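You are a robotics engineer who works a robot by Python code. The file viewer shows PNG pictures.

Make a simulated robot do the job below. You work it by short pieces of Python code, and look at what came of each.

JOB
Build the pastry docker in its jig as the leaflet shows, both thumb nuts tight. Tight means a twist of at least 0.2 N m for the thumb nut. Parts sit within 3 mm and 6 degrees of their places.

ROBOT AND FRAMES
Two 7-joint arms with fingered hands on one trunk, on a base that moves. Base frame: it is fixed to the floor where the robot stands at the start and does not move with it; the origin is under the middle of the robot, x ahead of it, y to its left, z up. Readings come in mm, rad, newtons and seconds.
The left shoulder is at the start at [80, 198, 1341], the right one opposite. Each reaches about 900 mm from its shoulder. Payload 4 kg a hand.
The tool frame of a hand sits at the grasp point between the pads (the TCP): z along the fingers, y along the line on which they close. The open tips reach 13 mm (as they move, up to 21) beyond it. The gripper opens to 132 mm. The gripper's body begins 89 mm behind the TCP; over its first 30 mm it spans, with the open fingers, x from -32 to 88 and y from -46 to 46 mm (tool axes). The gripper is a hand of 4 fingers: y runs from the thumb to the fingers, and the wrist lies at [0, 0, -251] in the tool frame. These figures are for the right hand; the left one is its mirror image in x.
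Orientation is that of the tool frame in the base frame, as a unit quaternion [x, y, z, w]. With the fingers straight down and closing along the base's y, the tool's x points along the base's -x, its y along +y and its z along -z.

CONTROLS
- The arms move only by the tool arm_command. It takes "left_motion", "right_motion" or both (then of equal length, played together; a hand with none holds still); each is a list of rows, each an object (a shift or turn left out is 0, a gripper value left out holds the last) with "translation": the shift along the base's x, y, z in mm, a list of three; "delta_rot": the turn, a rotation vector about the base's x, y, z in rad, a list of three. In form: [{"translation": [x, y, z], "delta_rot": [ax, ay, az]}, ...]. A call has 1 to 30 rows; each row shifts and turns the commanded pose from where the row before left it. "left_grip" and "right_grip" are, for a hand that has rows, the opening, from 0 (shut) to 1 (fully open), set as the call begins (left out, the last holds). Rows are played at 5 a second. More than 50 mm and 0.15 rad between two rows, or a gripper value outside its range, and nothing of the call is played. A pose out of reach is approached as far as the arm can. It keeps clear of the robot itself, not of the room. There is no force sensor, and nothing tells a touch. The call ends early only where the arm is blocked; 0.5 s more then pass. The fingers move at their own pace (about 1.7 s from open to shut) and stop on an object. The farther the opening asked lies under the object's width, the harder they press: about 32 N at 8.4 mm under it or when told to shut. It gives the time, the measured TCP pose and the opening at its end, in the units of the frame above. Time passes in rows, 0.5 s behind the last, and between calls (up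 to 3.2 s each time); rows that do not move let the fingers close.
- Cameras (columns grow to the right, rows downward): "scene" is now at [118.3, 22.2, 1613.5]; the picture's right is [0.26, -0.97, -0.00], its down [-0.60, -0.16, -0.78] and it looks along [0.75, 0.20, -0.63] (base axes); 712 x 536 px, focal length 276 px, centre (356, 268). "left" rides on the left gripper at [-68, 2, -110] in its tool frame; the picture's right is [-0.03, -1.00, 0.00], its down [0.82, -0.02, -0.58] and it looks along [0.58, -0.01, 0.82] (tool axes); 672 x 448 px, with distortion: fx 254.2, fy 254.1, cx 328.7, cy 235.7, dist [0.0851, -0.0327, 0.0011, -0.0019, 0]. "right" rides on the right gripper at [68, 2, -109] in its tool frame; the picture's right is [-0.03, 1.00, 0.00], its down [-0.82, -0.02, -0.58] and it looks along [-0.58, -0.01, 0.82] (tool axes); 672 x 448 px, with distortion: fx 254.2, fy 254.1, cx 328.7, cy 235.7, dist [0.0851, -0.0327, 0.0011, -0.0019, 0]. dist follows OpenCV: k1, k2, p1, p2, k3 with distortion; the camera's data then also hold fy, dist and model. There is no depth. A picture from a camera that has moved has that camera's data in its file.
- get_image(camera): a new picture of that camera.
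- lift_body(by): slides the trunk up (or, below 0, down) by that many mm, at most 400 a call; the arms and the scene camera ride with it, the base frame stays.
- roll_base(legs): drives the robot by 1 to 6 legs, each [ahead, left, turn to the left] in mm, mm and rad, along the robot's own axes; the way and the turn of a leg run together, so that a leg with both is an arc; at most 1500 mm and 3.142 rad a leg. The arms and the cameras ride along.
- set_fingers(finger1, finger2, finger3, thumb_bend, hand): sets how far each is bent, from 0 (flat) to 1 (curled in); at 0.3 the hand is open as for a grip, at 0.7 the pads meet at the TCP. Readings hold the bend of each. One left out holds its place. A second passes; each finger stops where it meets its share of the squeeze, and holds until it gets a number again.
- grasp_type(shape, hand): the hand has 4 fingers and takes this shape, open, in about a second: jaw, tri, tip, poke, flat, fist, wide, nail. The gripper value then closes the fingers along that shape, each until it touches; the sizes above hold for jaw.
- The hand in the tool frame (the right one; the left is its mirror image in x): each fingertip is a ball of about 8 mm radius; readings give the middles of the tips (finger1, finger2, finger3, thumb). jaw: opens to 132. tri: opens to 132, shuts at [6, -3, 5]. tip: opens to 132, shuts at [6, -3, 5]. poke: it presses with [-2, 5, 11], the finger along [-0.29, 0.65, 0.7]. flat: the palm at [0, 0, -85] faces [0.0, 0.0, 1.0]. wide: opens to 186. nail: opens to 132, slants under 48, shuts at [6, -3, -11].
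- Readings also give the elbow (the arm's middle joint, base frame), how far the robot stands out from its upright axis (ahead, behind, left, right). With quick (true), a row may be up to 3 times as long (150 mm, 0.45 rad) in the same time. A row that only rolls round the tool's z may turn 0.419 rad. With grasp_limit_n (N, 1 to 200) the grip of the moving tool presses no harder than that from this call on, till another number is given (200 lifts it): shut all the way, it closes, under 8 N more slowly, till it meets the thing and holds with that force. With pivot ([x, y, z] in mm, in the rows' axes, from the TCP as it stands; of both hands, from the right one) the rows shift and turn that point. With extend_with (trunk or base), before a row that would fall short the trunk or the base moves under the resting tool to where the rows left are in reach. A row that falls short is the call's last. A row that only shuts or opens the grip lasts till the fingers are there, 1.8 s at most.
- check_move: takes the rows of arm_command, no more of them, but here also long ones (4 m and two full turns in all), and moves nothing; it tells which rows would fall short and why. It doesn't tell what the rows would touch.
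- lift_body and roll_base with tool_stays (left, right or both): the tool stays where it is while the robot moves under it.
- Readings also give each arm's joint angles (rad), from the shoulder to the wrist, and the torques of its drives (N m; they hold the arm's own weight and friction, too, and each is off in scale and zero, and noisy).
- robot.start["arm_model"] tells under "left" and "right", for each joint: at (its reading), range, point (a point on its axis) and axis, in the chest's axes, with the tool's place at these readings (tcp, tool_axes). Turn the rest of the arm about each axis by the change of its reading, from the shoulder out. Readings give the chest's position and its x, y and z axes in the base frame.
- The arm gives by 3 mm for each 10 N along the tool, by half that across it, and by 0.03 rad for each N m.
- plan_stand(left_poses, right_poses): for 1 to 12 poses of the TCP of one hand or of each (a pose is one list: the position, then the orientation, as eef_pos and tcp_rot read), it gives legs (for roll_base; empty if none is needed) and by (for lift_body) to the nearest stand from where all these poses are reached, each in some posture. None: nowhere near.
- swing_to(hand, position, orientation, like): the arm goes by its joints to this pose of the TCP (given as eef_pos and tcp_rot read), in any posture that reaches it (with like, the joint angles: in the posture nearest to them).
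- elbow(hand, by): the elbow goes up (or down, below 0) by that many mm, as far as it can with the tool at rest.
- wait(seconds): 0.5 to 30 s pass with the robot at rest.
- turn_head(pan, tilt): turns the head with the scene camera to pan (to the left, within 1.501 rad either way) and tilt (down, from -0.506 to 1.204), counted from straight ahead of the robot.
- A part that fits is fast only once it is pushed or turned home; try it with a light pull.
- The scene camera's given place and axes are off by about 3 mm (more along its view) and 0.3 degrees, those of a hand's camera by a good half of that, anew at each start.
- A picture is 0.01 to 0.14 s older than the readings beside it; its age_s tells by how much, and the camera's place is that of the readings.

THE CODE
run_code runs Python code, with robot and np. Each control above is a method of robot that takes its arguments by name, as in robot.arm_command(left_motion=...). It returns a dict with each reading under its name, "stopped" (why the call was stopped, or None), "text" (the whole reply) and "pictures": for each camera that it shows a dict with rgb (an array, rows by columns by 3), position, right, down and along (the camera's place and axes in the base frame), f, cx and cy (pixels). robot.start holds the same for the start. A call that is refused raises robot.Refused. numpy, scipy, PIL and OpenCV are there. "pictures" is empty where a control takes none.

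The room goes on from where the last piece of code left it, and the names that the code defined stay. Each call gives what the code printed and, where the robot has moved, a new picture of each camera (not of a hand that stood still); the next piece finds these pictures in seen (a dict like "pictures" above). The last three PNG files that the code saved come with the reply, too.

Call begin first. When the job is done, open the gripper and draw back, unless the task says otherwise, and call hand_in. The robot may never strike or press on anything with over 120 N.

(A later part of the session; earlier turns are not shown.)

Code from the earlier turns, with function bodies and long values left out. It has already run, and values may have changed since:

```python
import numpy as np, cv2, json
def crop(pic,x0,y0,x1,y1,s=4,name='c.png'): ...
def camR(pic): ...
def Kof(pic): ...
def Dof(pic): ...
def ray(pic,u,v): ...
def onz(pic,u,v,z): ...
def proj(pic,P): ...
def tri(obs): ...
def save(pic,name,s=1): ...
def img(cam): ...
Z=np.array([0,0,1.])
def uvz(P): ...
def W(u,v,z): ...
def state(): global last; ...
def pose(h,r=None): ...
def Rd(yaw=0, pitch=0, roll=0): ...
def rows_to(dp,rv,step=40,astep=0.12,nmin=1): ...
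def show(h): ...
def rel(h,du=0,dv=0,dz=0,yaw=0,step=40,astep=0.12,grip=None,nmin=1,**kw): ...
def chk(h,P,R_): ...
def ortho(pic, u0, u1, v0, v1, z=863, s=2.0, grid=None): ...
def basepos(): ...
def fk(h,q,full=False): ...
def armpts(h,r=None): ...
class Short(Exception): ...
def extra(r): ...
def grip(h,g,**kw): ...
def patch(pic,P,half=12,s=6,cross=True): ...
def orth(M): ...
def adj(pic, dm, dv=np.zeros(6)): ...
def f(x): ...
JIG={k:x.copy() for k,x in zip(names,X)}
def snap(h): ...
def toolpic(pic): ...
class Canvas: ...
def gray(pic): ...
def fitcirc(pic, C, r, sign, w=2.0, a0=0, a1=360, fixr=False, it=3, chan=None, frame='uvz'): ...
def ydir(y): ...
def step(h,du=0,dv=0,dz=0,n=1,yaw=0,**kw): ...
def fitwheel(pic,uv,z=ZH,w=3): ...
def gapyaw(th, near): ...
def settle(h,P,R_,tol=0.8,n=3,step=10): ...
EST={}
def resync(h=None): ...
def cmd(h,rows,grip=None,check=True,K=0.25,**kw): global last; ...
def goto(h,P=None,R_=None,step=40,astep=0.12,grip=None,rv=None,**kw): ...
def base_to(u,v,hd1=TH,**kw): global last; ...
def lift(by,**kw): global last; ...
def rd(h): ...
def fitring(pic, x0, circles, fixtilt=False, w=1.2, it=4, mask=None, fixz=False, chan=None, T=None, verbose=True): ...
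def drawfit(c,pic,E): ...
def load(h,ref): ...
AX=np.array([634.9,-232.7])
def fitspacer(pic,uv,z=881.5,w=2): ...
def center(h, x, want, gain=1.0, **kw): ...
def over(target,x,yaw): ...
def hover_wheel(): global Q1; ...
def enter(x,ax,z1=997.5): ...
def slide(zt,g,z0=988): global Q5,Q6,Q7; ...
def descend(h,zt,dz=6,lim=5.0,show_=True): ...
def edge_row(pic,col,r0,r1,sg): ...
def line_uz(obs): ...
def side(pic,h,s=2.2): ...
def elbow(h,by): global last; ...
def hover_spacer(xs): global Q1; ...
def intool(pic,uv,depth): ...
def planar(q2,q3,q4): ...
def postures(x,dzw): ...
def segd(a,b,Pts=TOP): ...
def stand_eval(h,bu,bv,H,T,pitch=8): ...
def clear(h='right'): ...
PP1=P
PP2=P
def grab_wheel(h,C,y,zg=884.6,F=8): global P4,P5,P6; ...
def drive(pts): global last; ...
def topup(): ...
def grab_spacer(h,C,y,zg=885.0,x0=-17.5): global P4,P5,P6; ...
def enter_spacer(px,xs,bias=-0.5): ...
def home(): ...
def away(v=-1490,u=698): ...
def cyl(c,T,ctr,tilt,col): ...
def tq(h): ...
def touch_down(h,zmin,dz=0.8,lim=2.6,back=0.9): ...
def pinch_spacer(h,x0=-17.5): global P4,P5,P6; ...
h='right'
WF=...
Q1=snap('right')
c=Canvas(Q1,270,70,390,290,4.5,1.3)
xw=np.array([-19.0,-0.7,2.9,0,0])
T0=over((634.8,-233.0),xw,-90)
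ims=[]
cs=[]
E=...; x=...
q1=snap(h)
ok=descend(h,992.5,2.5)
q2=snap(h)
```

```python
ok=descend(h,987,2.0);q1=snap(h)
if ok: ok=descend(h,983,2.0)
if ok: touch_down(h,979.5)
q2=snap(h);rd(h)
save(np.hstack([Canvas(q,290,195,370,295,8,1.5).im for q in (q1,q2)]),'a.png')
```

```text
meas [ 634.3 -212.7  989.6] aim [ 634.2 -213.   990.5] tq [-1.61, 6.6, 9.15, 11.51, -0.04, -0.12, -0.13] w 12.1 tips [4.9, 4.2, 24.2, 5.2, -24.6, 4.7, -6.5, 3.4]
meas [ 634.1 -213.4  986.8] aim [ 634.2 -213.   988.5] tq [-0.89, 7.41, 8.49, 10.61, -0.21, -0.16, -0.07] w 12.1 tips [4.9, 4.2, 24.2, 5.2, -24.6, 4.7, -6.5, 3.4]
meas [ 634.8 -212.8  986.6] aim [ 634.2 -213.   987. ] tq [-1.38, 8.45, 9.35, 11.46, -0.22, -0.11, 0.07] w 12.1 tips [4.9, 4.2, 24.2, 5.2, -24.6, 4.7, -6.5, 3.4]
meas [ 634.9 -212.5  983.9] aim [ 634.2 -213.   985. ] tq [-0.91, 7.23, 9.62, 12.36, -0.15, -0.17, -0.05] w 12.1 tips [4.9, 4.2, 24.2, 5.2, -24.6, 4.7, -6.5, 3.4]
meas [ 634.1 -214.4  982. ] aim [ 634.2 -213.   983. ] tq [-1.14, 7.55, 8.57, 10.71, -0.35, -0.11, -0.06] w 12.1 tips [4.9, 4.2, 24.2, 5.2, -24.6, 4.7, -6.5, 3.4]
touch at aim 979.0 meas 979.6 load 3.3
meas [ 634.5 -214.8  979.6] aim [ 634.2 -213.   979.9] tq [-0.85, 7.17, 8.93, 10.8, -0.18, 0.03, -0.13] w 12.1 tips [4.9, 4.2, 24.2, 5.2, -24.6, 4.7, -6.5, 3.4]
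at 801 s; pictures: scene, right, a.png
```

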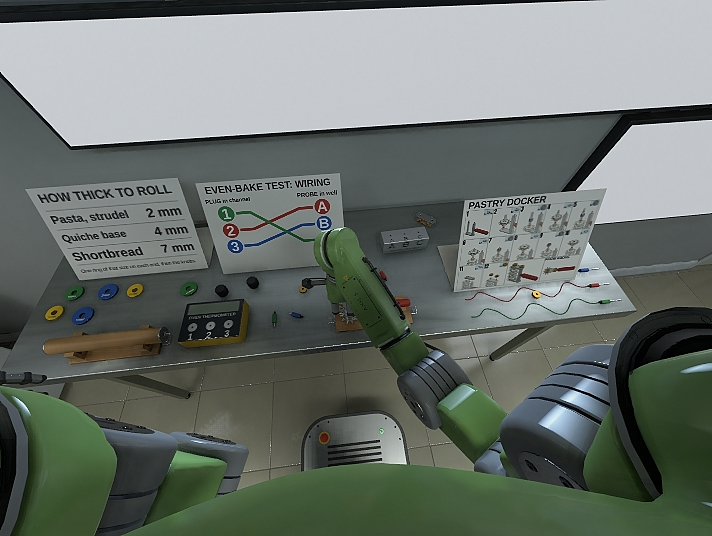

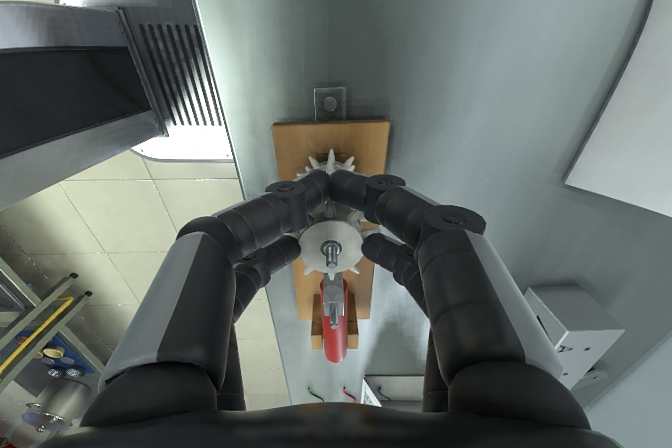

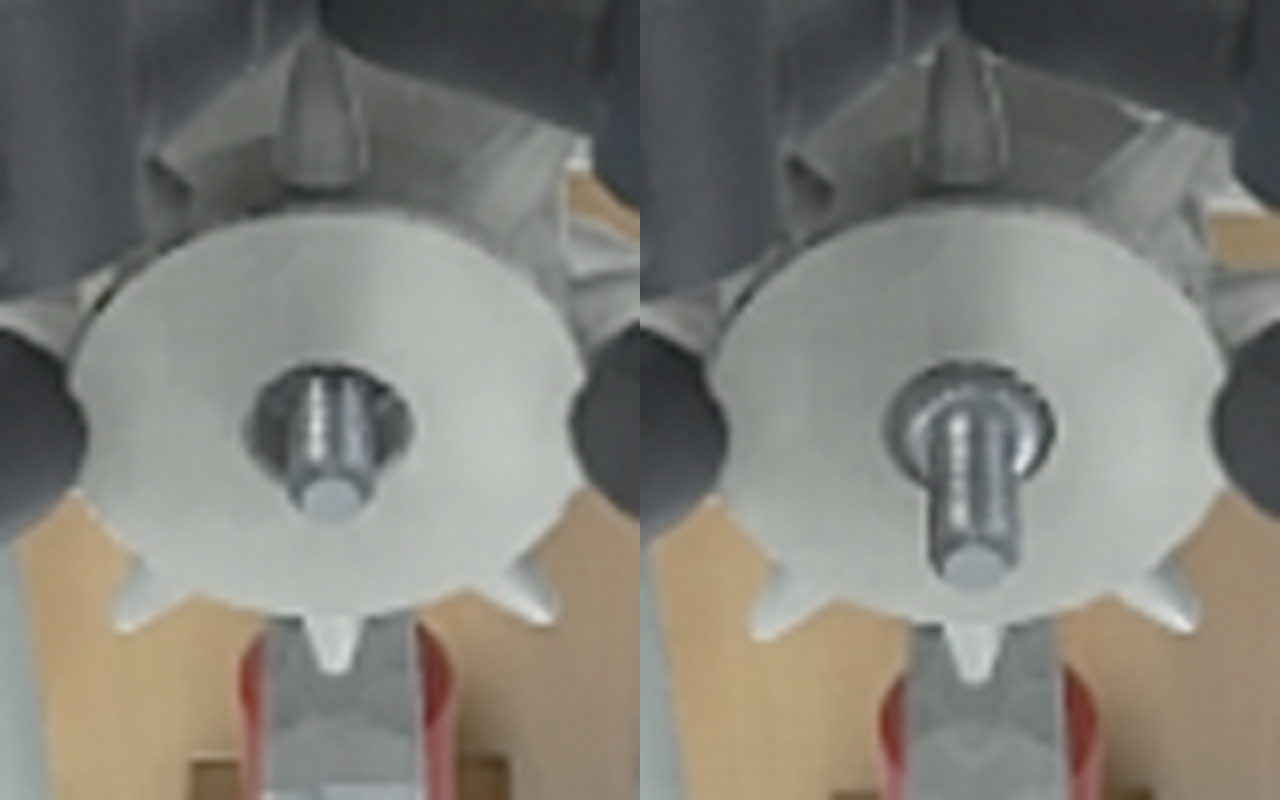

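```python
grip(h,0.39,K=0);rd(h);q1=snap(h)
p_=uvz(EST[h][0]);goto(h,(p_[0],p_[1],1040),step=15);q2=snap(h)
grip(h,0.7);q3=snap(h)
save(np.hstack([Canvas(q1,280,160,380,320,5,1.5).im,Canvas(q3,280,130,380,290,5,1.3).im]),'a.png')
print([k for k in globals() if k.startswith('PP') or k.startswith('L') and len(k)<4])
```

```text
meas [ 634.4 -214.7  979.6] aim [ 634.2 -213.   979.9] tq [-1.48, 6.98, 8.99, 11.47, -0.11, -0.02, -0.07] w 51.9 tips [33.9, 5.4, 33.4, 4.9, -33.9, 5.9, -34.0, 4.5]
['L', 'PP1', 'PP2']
at 807 s; pictures: scene, right, a.png
```

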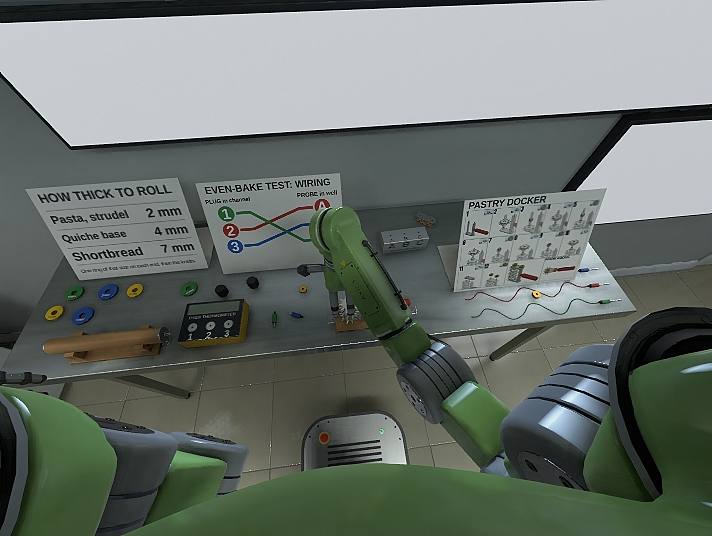

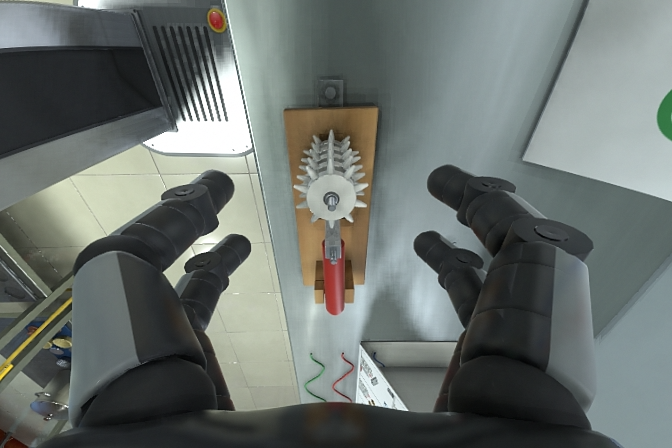

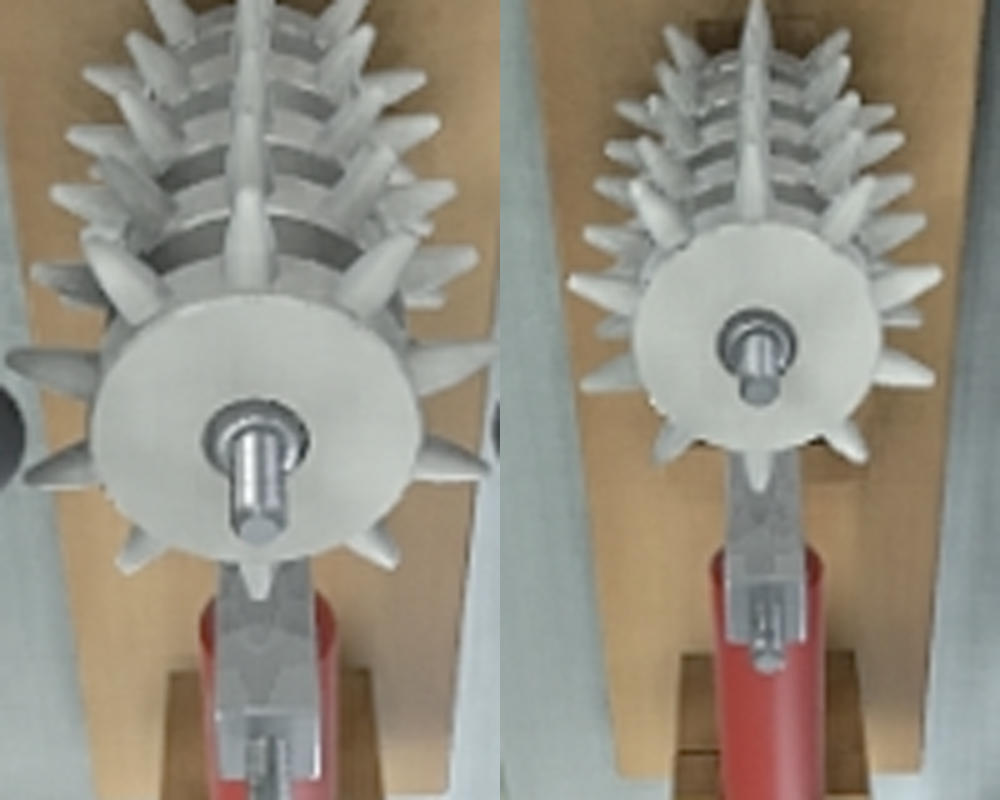

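```python
JA=q3
goto(h,(635,-262,1030),Rd(-90),step=20);JB=snap(h)
goto(h,(635,-300,1020),Rd(-90),step=20);JC=snap(h)
save(np.vstack([np.hstack([patch(q,np.array([634.8,vv,991.5]),10,16) for q in (JA,JB,JC)]) for vv in (-233,-283)]),'a.png')
save(np.hstack([ortho(q,940,1070,-640,-500,890,5,20) for q in (PP1,PP2)]),'b.png')
print(uvz(PP1['position']),uvz(PP2['position']))
```

```text
[ 912.213 -576.198 1093.507] [ 934.884 -639.412 1017.806]
at 809 s; pictures: scene, right, a.png, b.png
```

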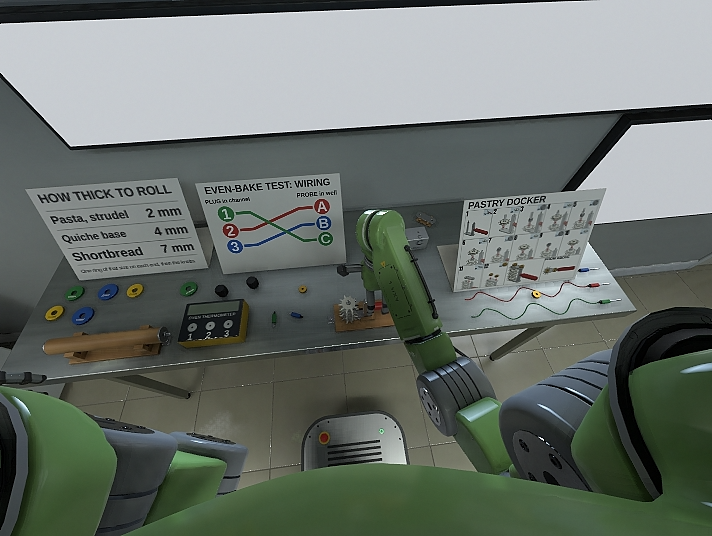

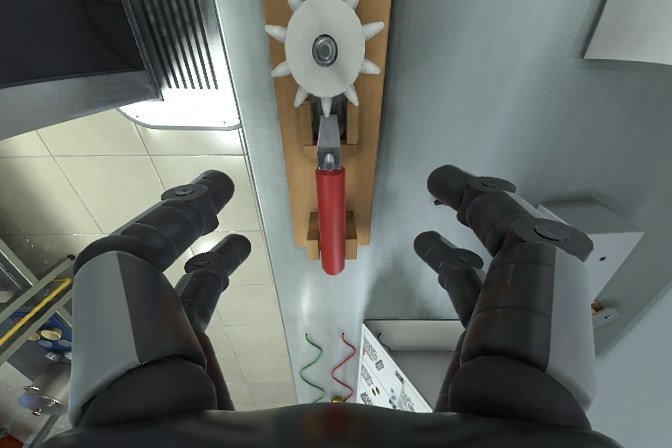

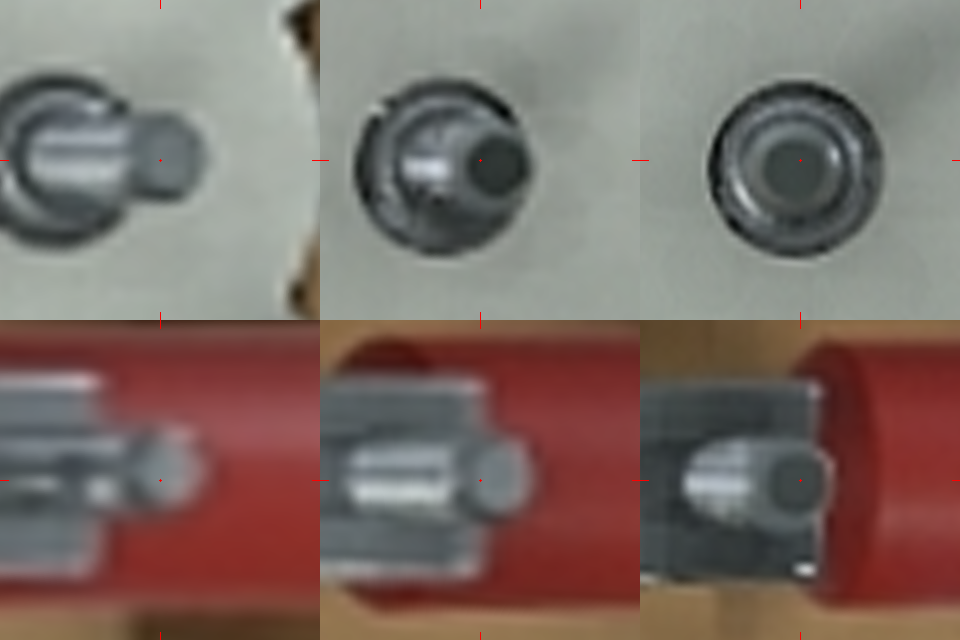

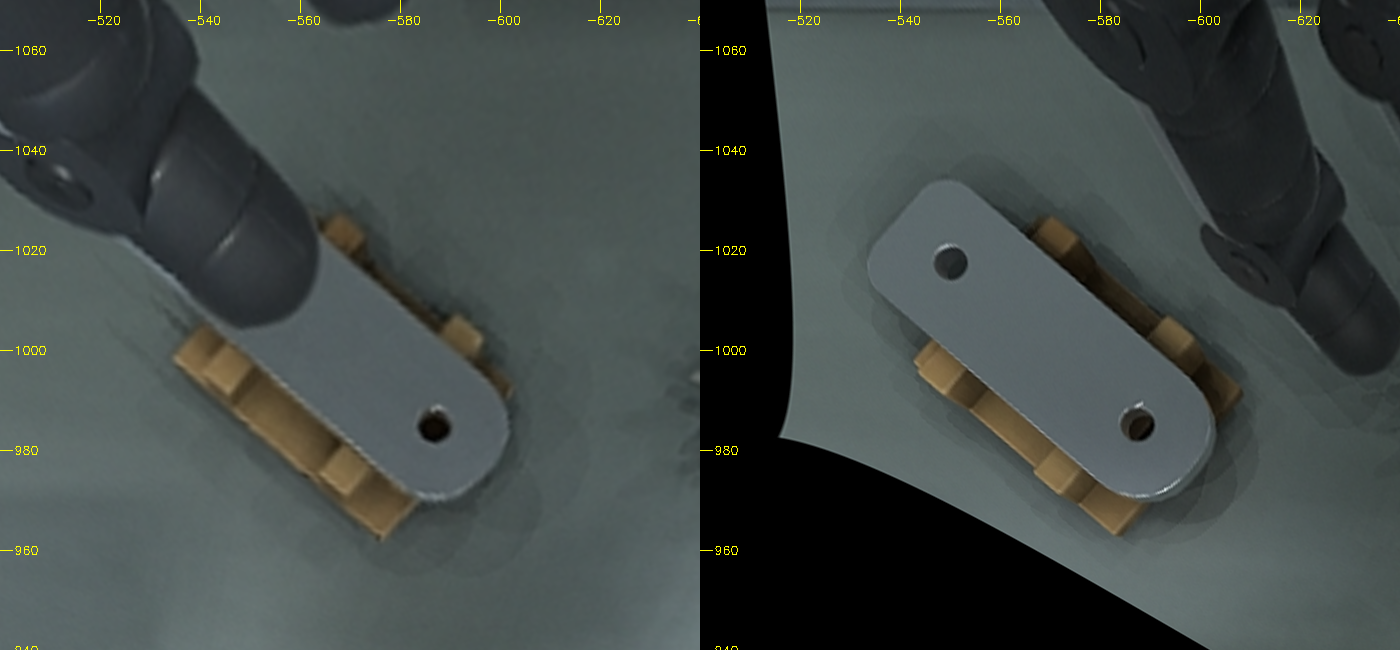

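```python
goto(h,(630,-340,1050),Rd(-45))
goto(h,(600,-450,1050),Rd(0),grip=1.0)
goto(h,(600,-640,1010),Rd(0));rd(h);clear(h)
LF=snap(h);save(cv2.resize(LF['rgb'],None,fx=2,fy=2,interpolation=cv2.INTER_CUBIC)[::-1,::-1],'a.png')
```

```text
meas [ 602.7 -638.1 1011.1] aim [ 600.7 -639.5 1010.3] tq [-1.41, 6.72, 10.81, 11.33, -0.11, -0.03, -0.1] w 131.7 tips [73.7, 5.1, 73.8, 5.1, -73.9, 5.2, -74.5, 5.2]
pitch 19.4 leaflet gap 184 panel gap 408 wrist [ 602. -638. 1263.] elbow [ 358. -462. 1195.]
at 815 s; pictures: scene, right, a.png
```

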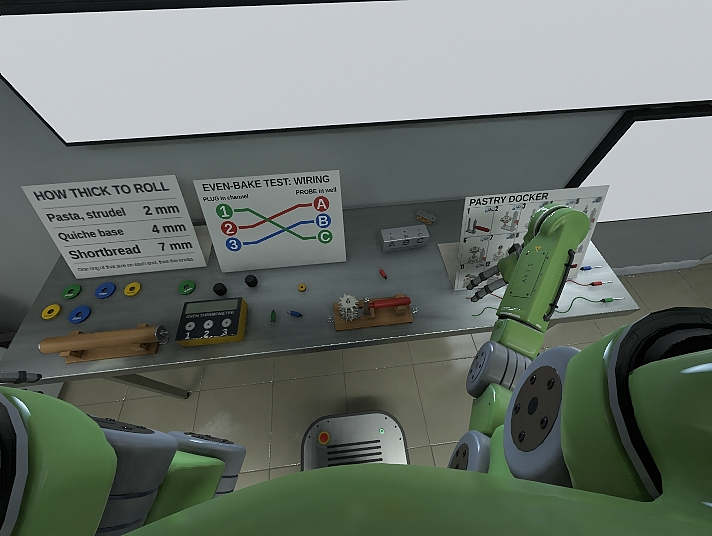

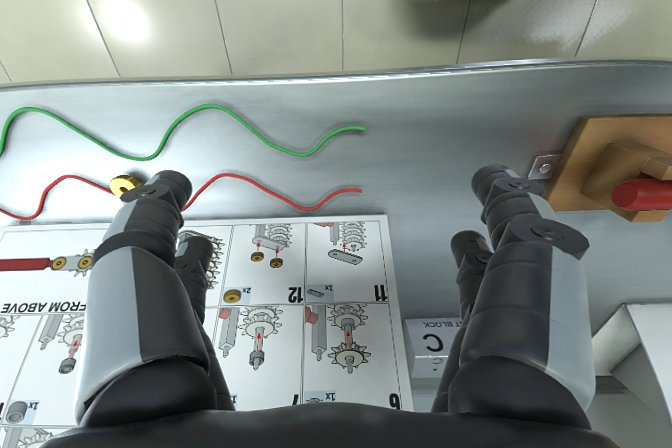

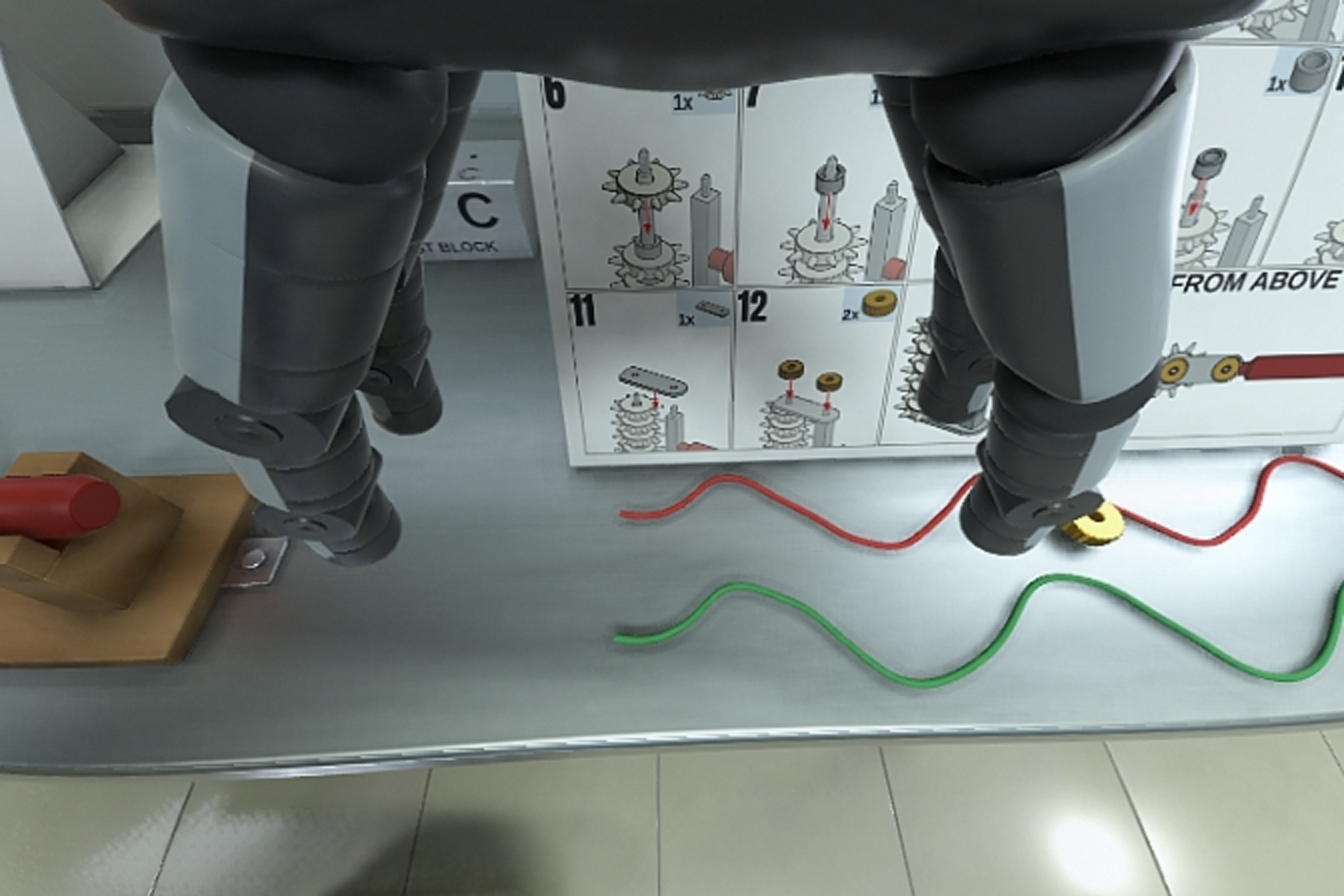

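```python
goto(h,(635,-655,925),Rd(0),step=20);rd(h);clear(h)
LF1=snap(h)
goto(h,(635,-800,925),Rd(0),step=20);rd(h);clear(h)
LF2=snap(h)
goto(h,(635,-880,925),Rd(0),step=20);rd(h);clear(h)
LF3=snap(h)
for q,n in ((LF1,'a'),(LF2,'b'),(LF3,'c')):
    save(cv2.resize(q['rgb'][180:400,220:440],None,fx=5,fy=5,interpolation=cv2.INTER_CUBIC)[::-1,::-1],n+'.png')
```

```text
off the aim by [-1.5  3.  -3.4] [-0.001  0.002 -0.006]
meas [ 633.5 -652.   921.6] aim [ 634.6 -654.2  924.1] tq [-0.84, 9.3, 10.18, 11.37, -0.2, -0.04, -0.04] w 131.7 tips [73.7, 5.1, 73.8, 5.1, -73.9, 5.2, -74.5, 5.2]
pitch 7.7 leaflet gap 148 panel gap 379 wrist [ 633. -652. 1173.] elbow [ 381. -476. 1169.]
meas [ 634.2 -797.5  926.4] aim [ 634.8 -799.4  925.4] tq [-2.08, 12.23, 10.19, 11.77, -0.33, -0.2, -0.05] w 131.7 tips [73.7, 5.1, 73.8, 5.1, -73.9, 5.2, -74.5, 5.2]
pitch -0.4 leaflet gap 147 panel gap 378 wrist [ 634. -798. 1178.] elbow [ 429. -573. 1216.]
meas [ 635.6 -879.   924.1] aim [ 635.2 -879.8  924.8] tq [-1.79, 15.5, 9.39, 10.35, -0.25, -0.02, -0.06] w 131.7 tips [73.7, 5.1, 73.8, 5.1, -73.9, 5.2, -74.5, 5.2]
pitch -18.5 leaflet gap 146 panel gap 378 wrist [ 634. -879. 1176.] elbow [ 466. -657. 1307.]
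at 820 s; pictures: scene, right, a.png, b.png, c.png
```

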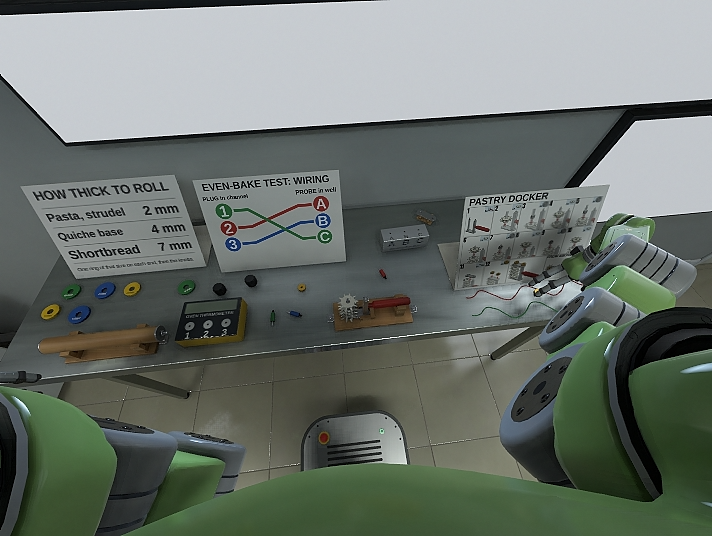

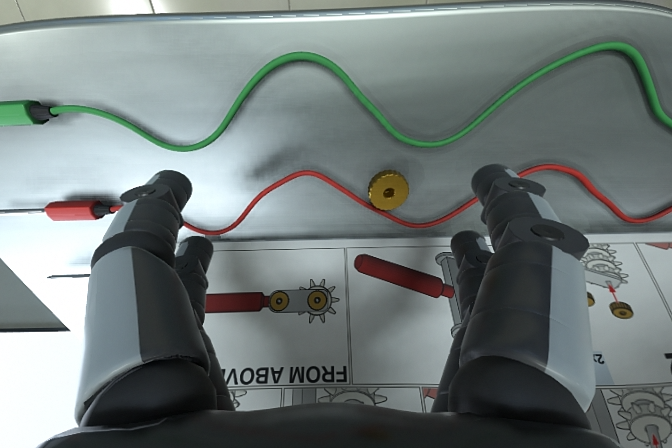

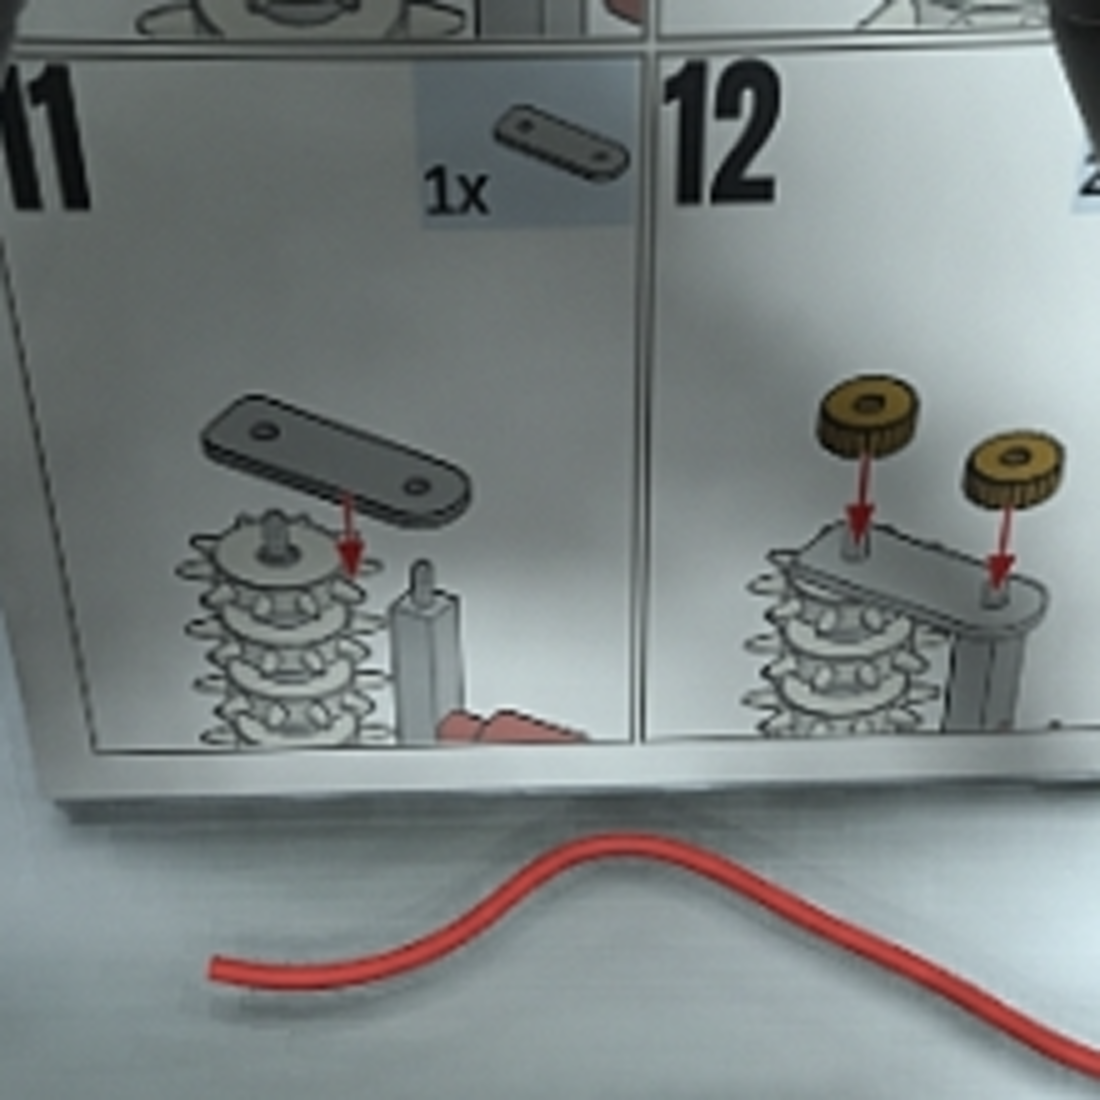

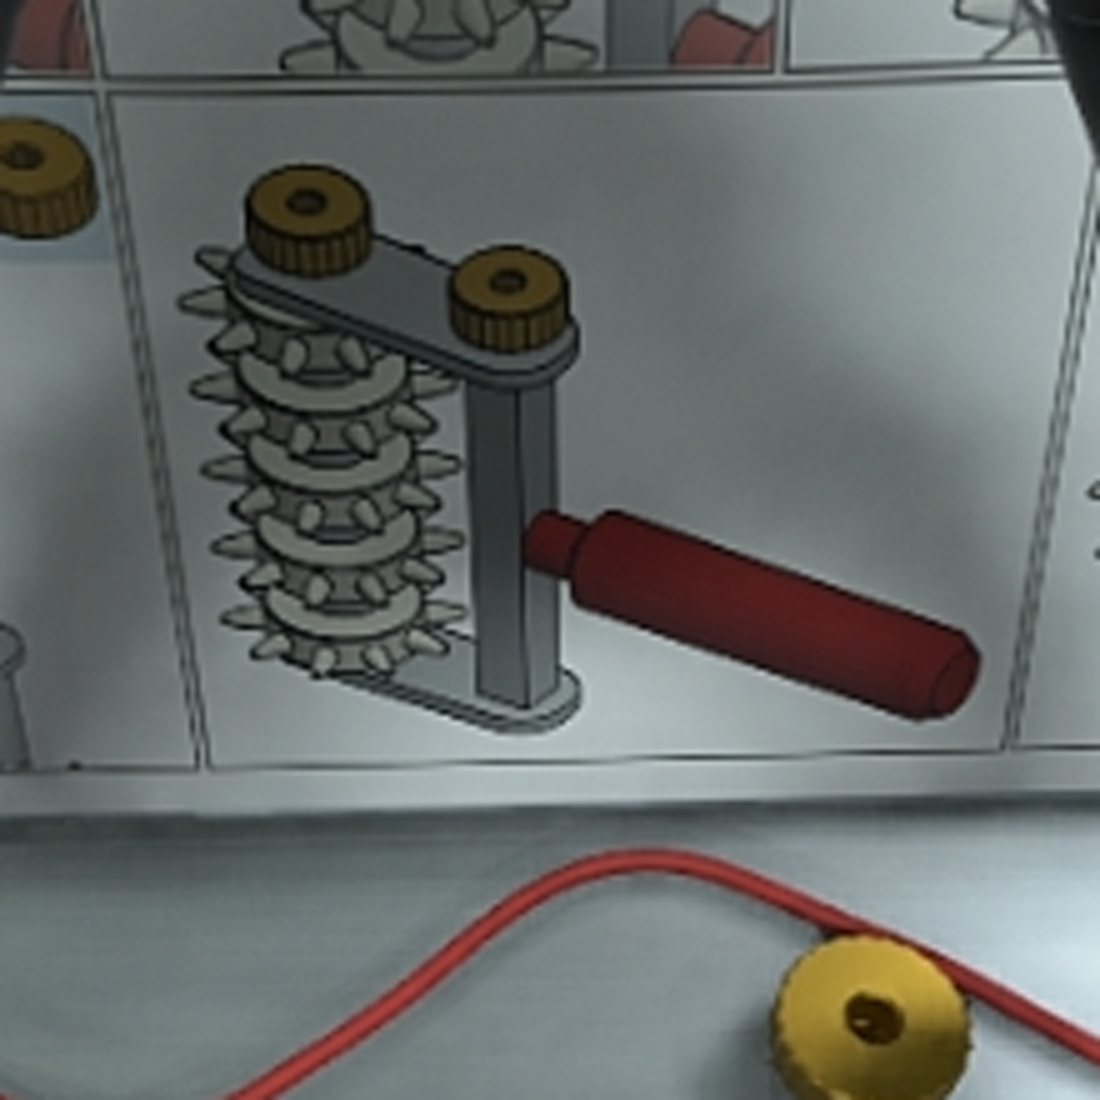

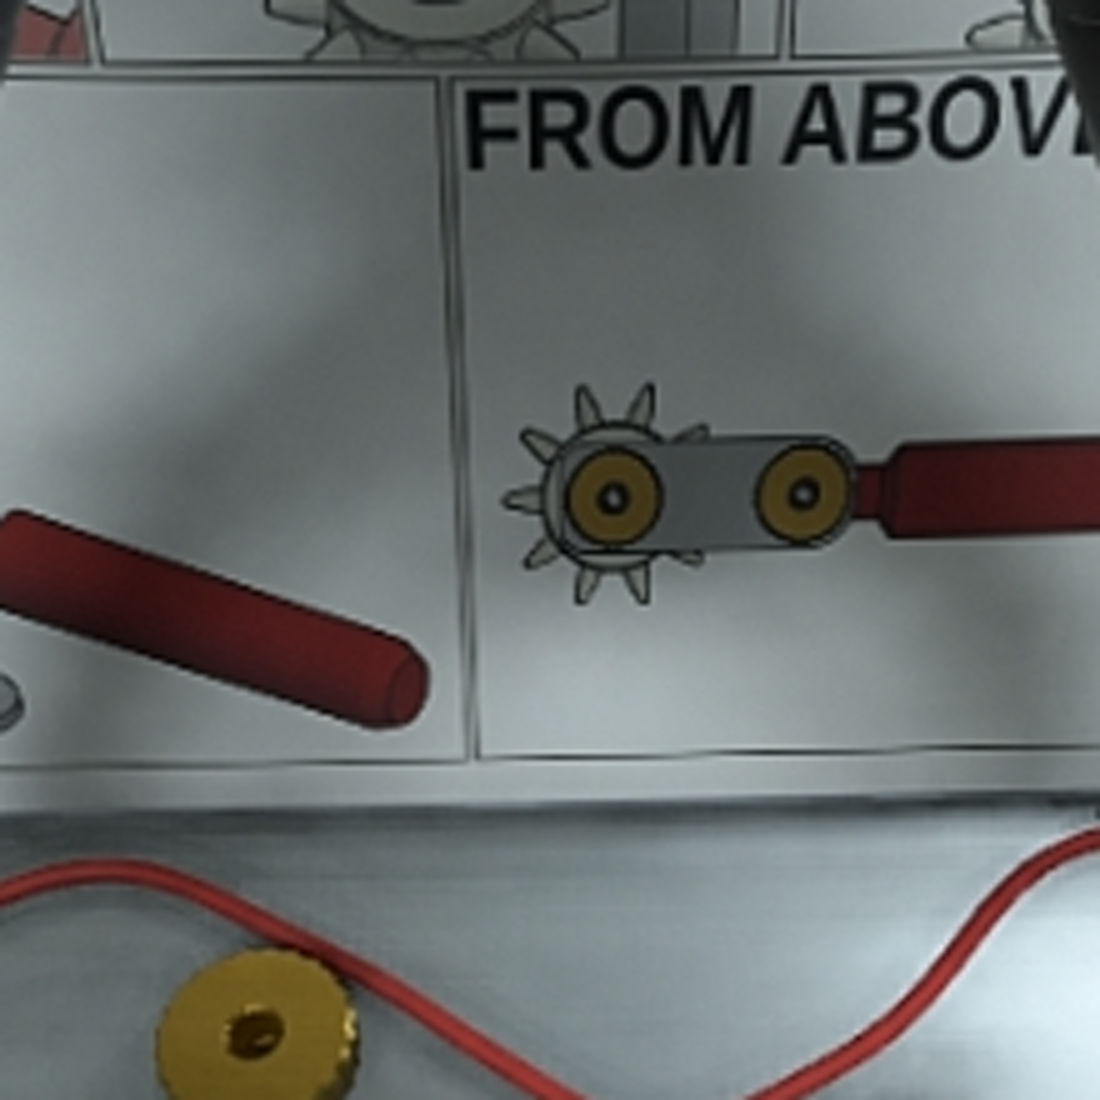

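```python
save(np.hstack([patch(q,np.array([657,-838,882.]),22,12) for q in (LF2,LF3)]),'a.png')
goto(h,(600,-838,915),Rd(0),step=20);rd(h);LF4=snap(h)
goto(h,(645,-838,905),Rd(0),step=20);rd(h);LF5=snap(h)
save(np.hstack([patch(q,np.array([657,-838,882.]),22,12) for q in (LF4,LF5)]),'b.png')
save(np.hstack([Canvas(LF4,290,230,370,310,8,1.2).im,Canvas(LF5,290,160,370,240,8,1.2).im]),'c.png')
goto(h,(610,-780,1000),Rd(0));goto(h,(610,-600,1060),Rd(0));show(h)
```

```text
meas [ 598.9 -838.8  915.1] aim [ 599.7 -838.2  915. ] tq [-1.26, 13.1, 9.37, 10.1, -0.26, -0.02, -0.15] w 131.7 tips [73.7, 5.1, 73.8, 5.1, -73.9, 5.2, -74.5, 5.2]
meas [ 645.9 -838.6  902.4] aim [ 645.2 -838.2  904.4] tq [-0.96, 15.38, 10.09, 11.06, -0.11, -0.05, -0.11] w 131.7 tips [73.7, 5.1, 73.8, 5.1, -73.9, 5.2, -74.5, 5.2]
right uvz [ 611.7 -600.6 1061.7] yaw 0.3 zax [-0.006  0.002 -1.   ] grip 131.7 q [0.515, -0.461, 1.592, 0.827, 2.103, 2.567, -0.003] chest [ 202. -204. 1421.]
at 826 s; pictures: scene, right, a.png, b.png, c.png
```

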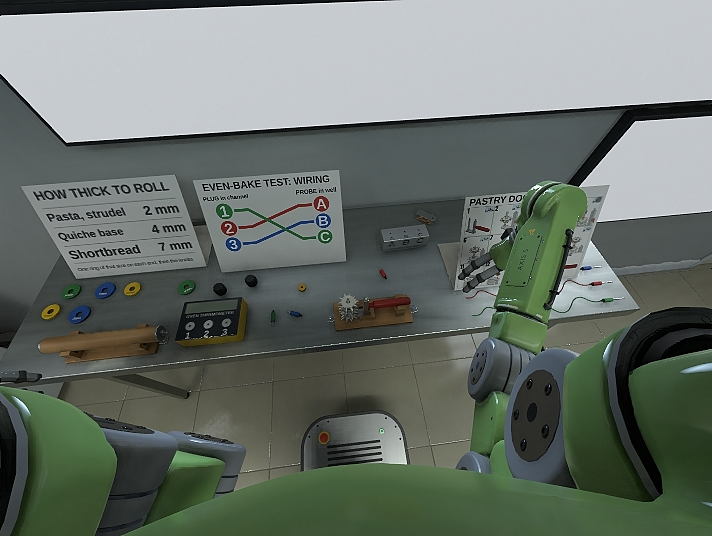

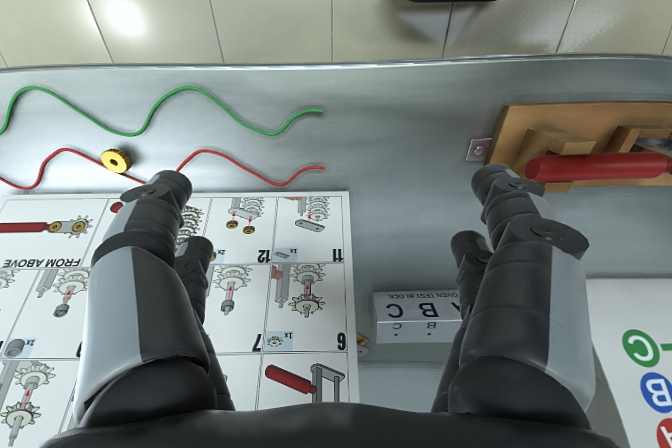

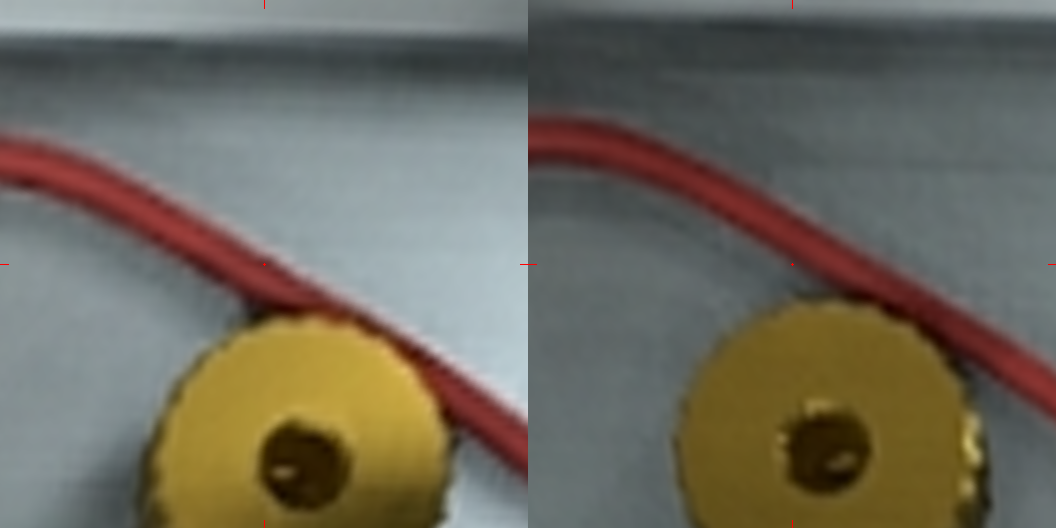

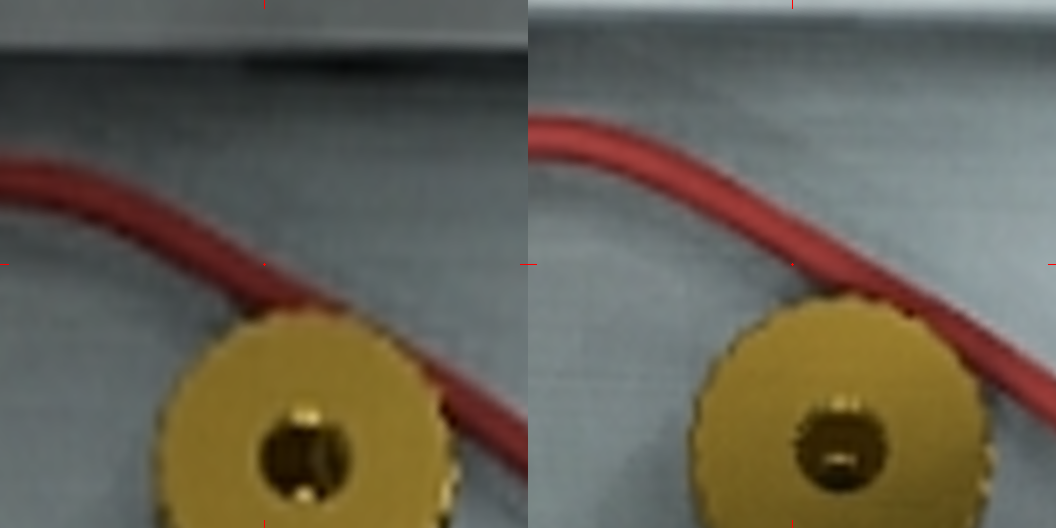

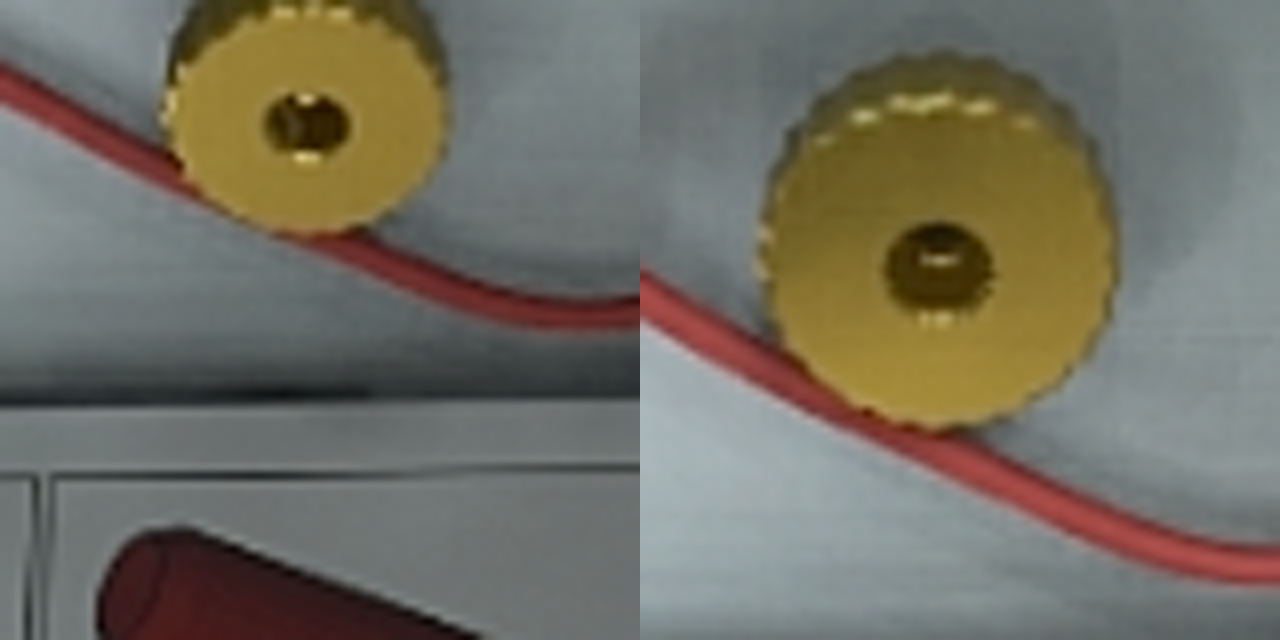

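```python
NUT2=np.array([641,-841.5])
print(armpts('left').round(0))
drive([(205,-70,0)]);drive([(400,-70,0)]);topup();clear(h);show(h);print(armpts('left').round(0)[[3,5,7]])
```

```text
[[ 281.   -7. 1522.]
 [ 281.   -7. 1422.]
 [ 279.  -15. 1254.]
 [ 330.  144. 1293.]
 [ 362.  243. 1298.]
 [ 421.  425. 1379.]
 [ 421.  425. 1309.]
 [ 421.  425. 1128.]]
base 206 -69 H -1.1 t 828
base 396 -68 H -0.7 t 831
pitch 22.1 leaflet gap 108 panel gap 200 wrist [ 810. -462. 1321.] elbow [ 554. -311. 1239.]
right uvz [ 809.8 -461.7 1069.2] yaw 0.3 zax [-0.004  0.001 -1.   ] grip 131.7 q [0.517, -0.461, 1.597, 0.82, 2.101, 2.569, -0.005] chest [ 398.  -66. 1429.]
[[ 526.  283. 1301.]
 [ 616.  563. 1387.]
 [ 616.  563. 1136.]]
at 832 s; pictures: scene, right, left
```

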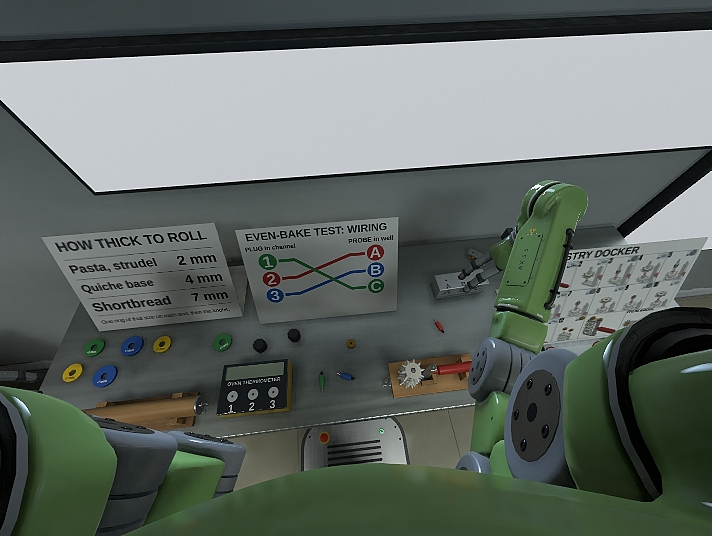

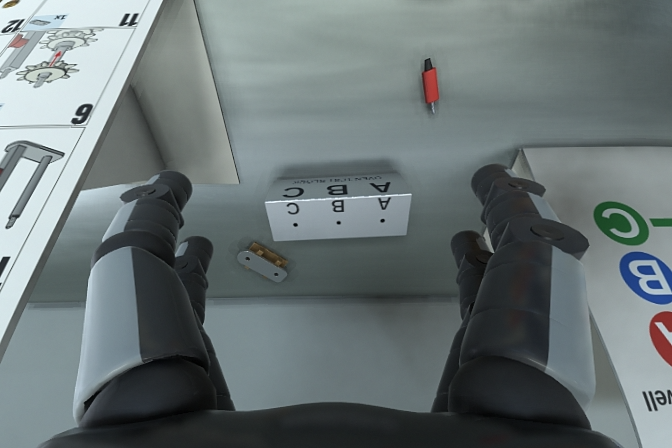

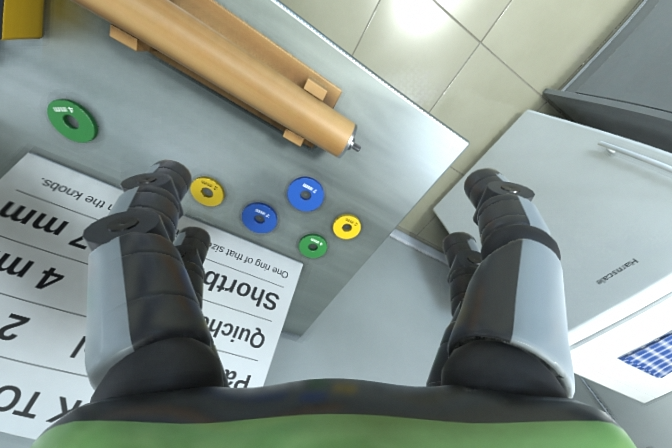

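```python
grip(h,0.4)
drive([(535,-70,0)]);topup();clear(h);show(h)
goto(h,(960,-510,1000),Rd(20),step=25);clear(h)
goto(h,(975,-560,965),Rd(48.7),step=20);clear(h);rd(h)
PA=snap(h)
save(ortho(PA,940,1070,-640,-500,890,6,20),'a.png')
```

```text
base 538 -70 H -0.7 t 838
pitch 22.3 leaflet gap 150 panel gap 59 wrist [ 951. -463. 1322.] elbow [ 695. -313. 1240.]
right uvz [ 950.9 -463.3 1070.6] yaw 0.4 zax [-0.004 -0.001 -1.   ] grip 52.4 q [0.517, -0.461, 1.599, 0.82, 2.101, 2.569, -0.007] chest [ 539.  -67. 1427.]
pitch 14.1 leaflet gap 100 panel gap 54 wrist [ 956. -512. 1252.] elbow [ 708. -334. 1213.]
pitch 7.1 leaflet gap 73 panel gap 40 wrist [ 970. -561. 1217.] elbow [ 732. -366. 1216.]
meas [ 971.6 -560.   965.7] aim [ 974.1 -560.   965.2] tq [-1.31, 8.89, 10.43, 11.49, -0.17, -0.22, -0.04] w 52.4 tips [34.1, 4.7, 33.3, 4.6, -34.5, 5.7, -33.6, 4.4]
at 841 s; pictures: scene, right, left, a.png
```

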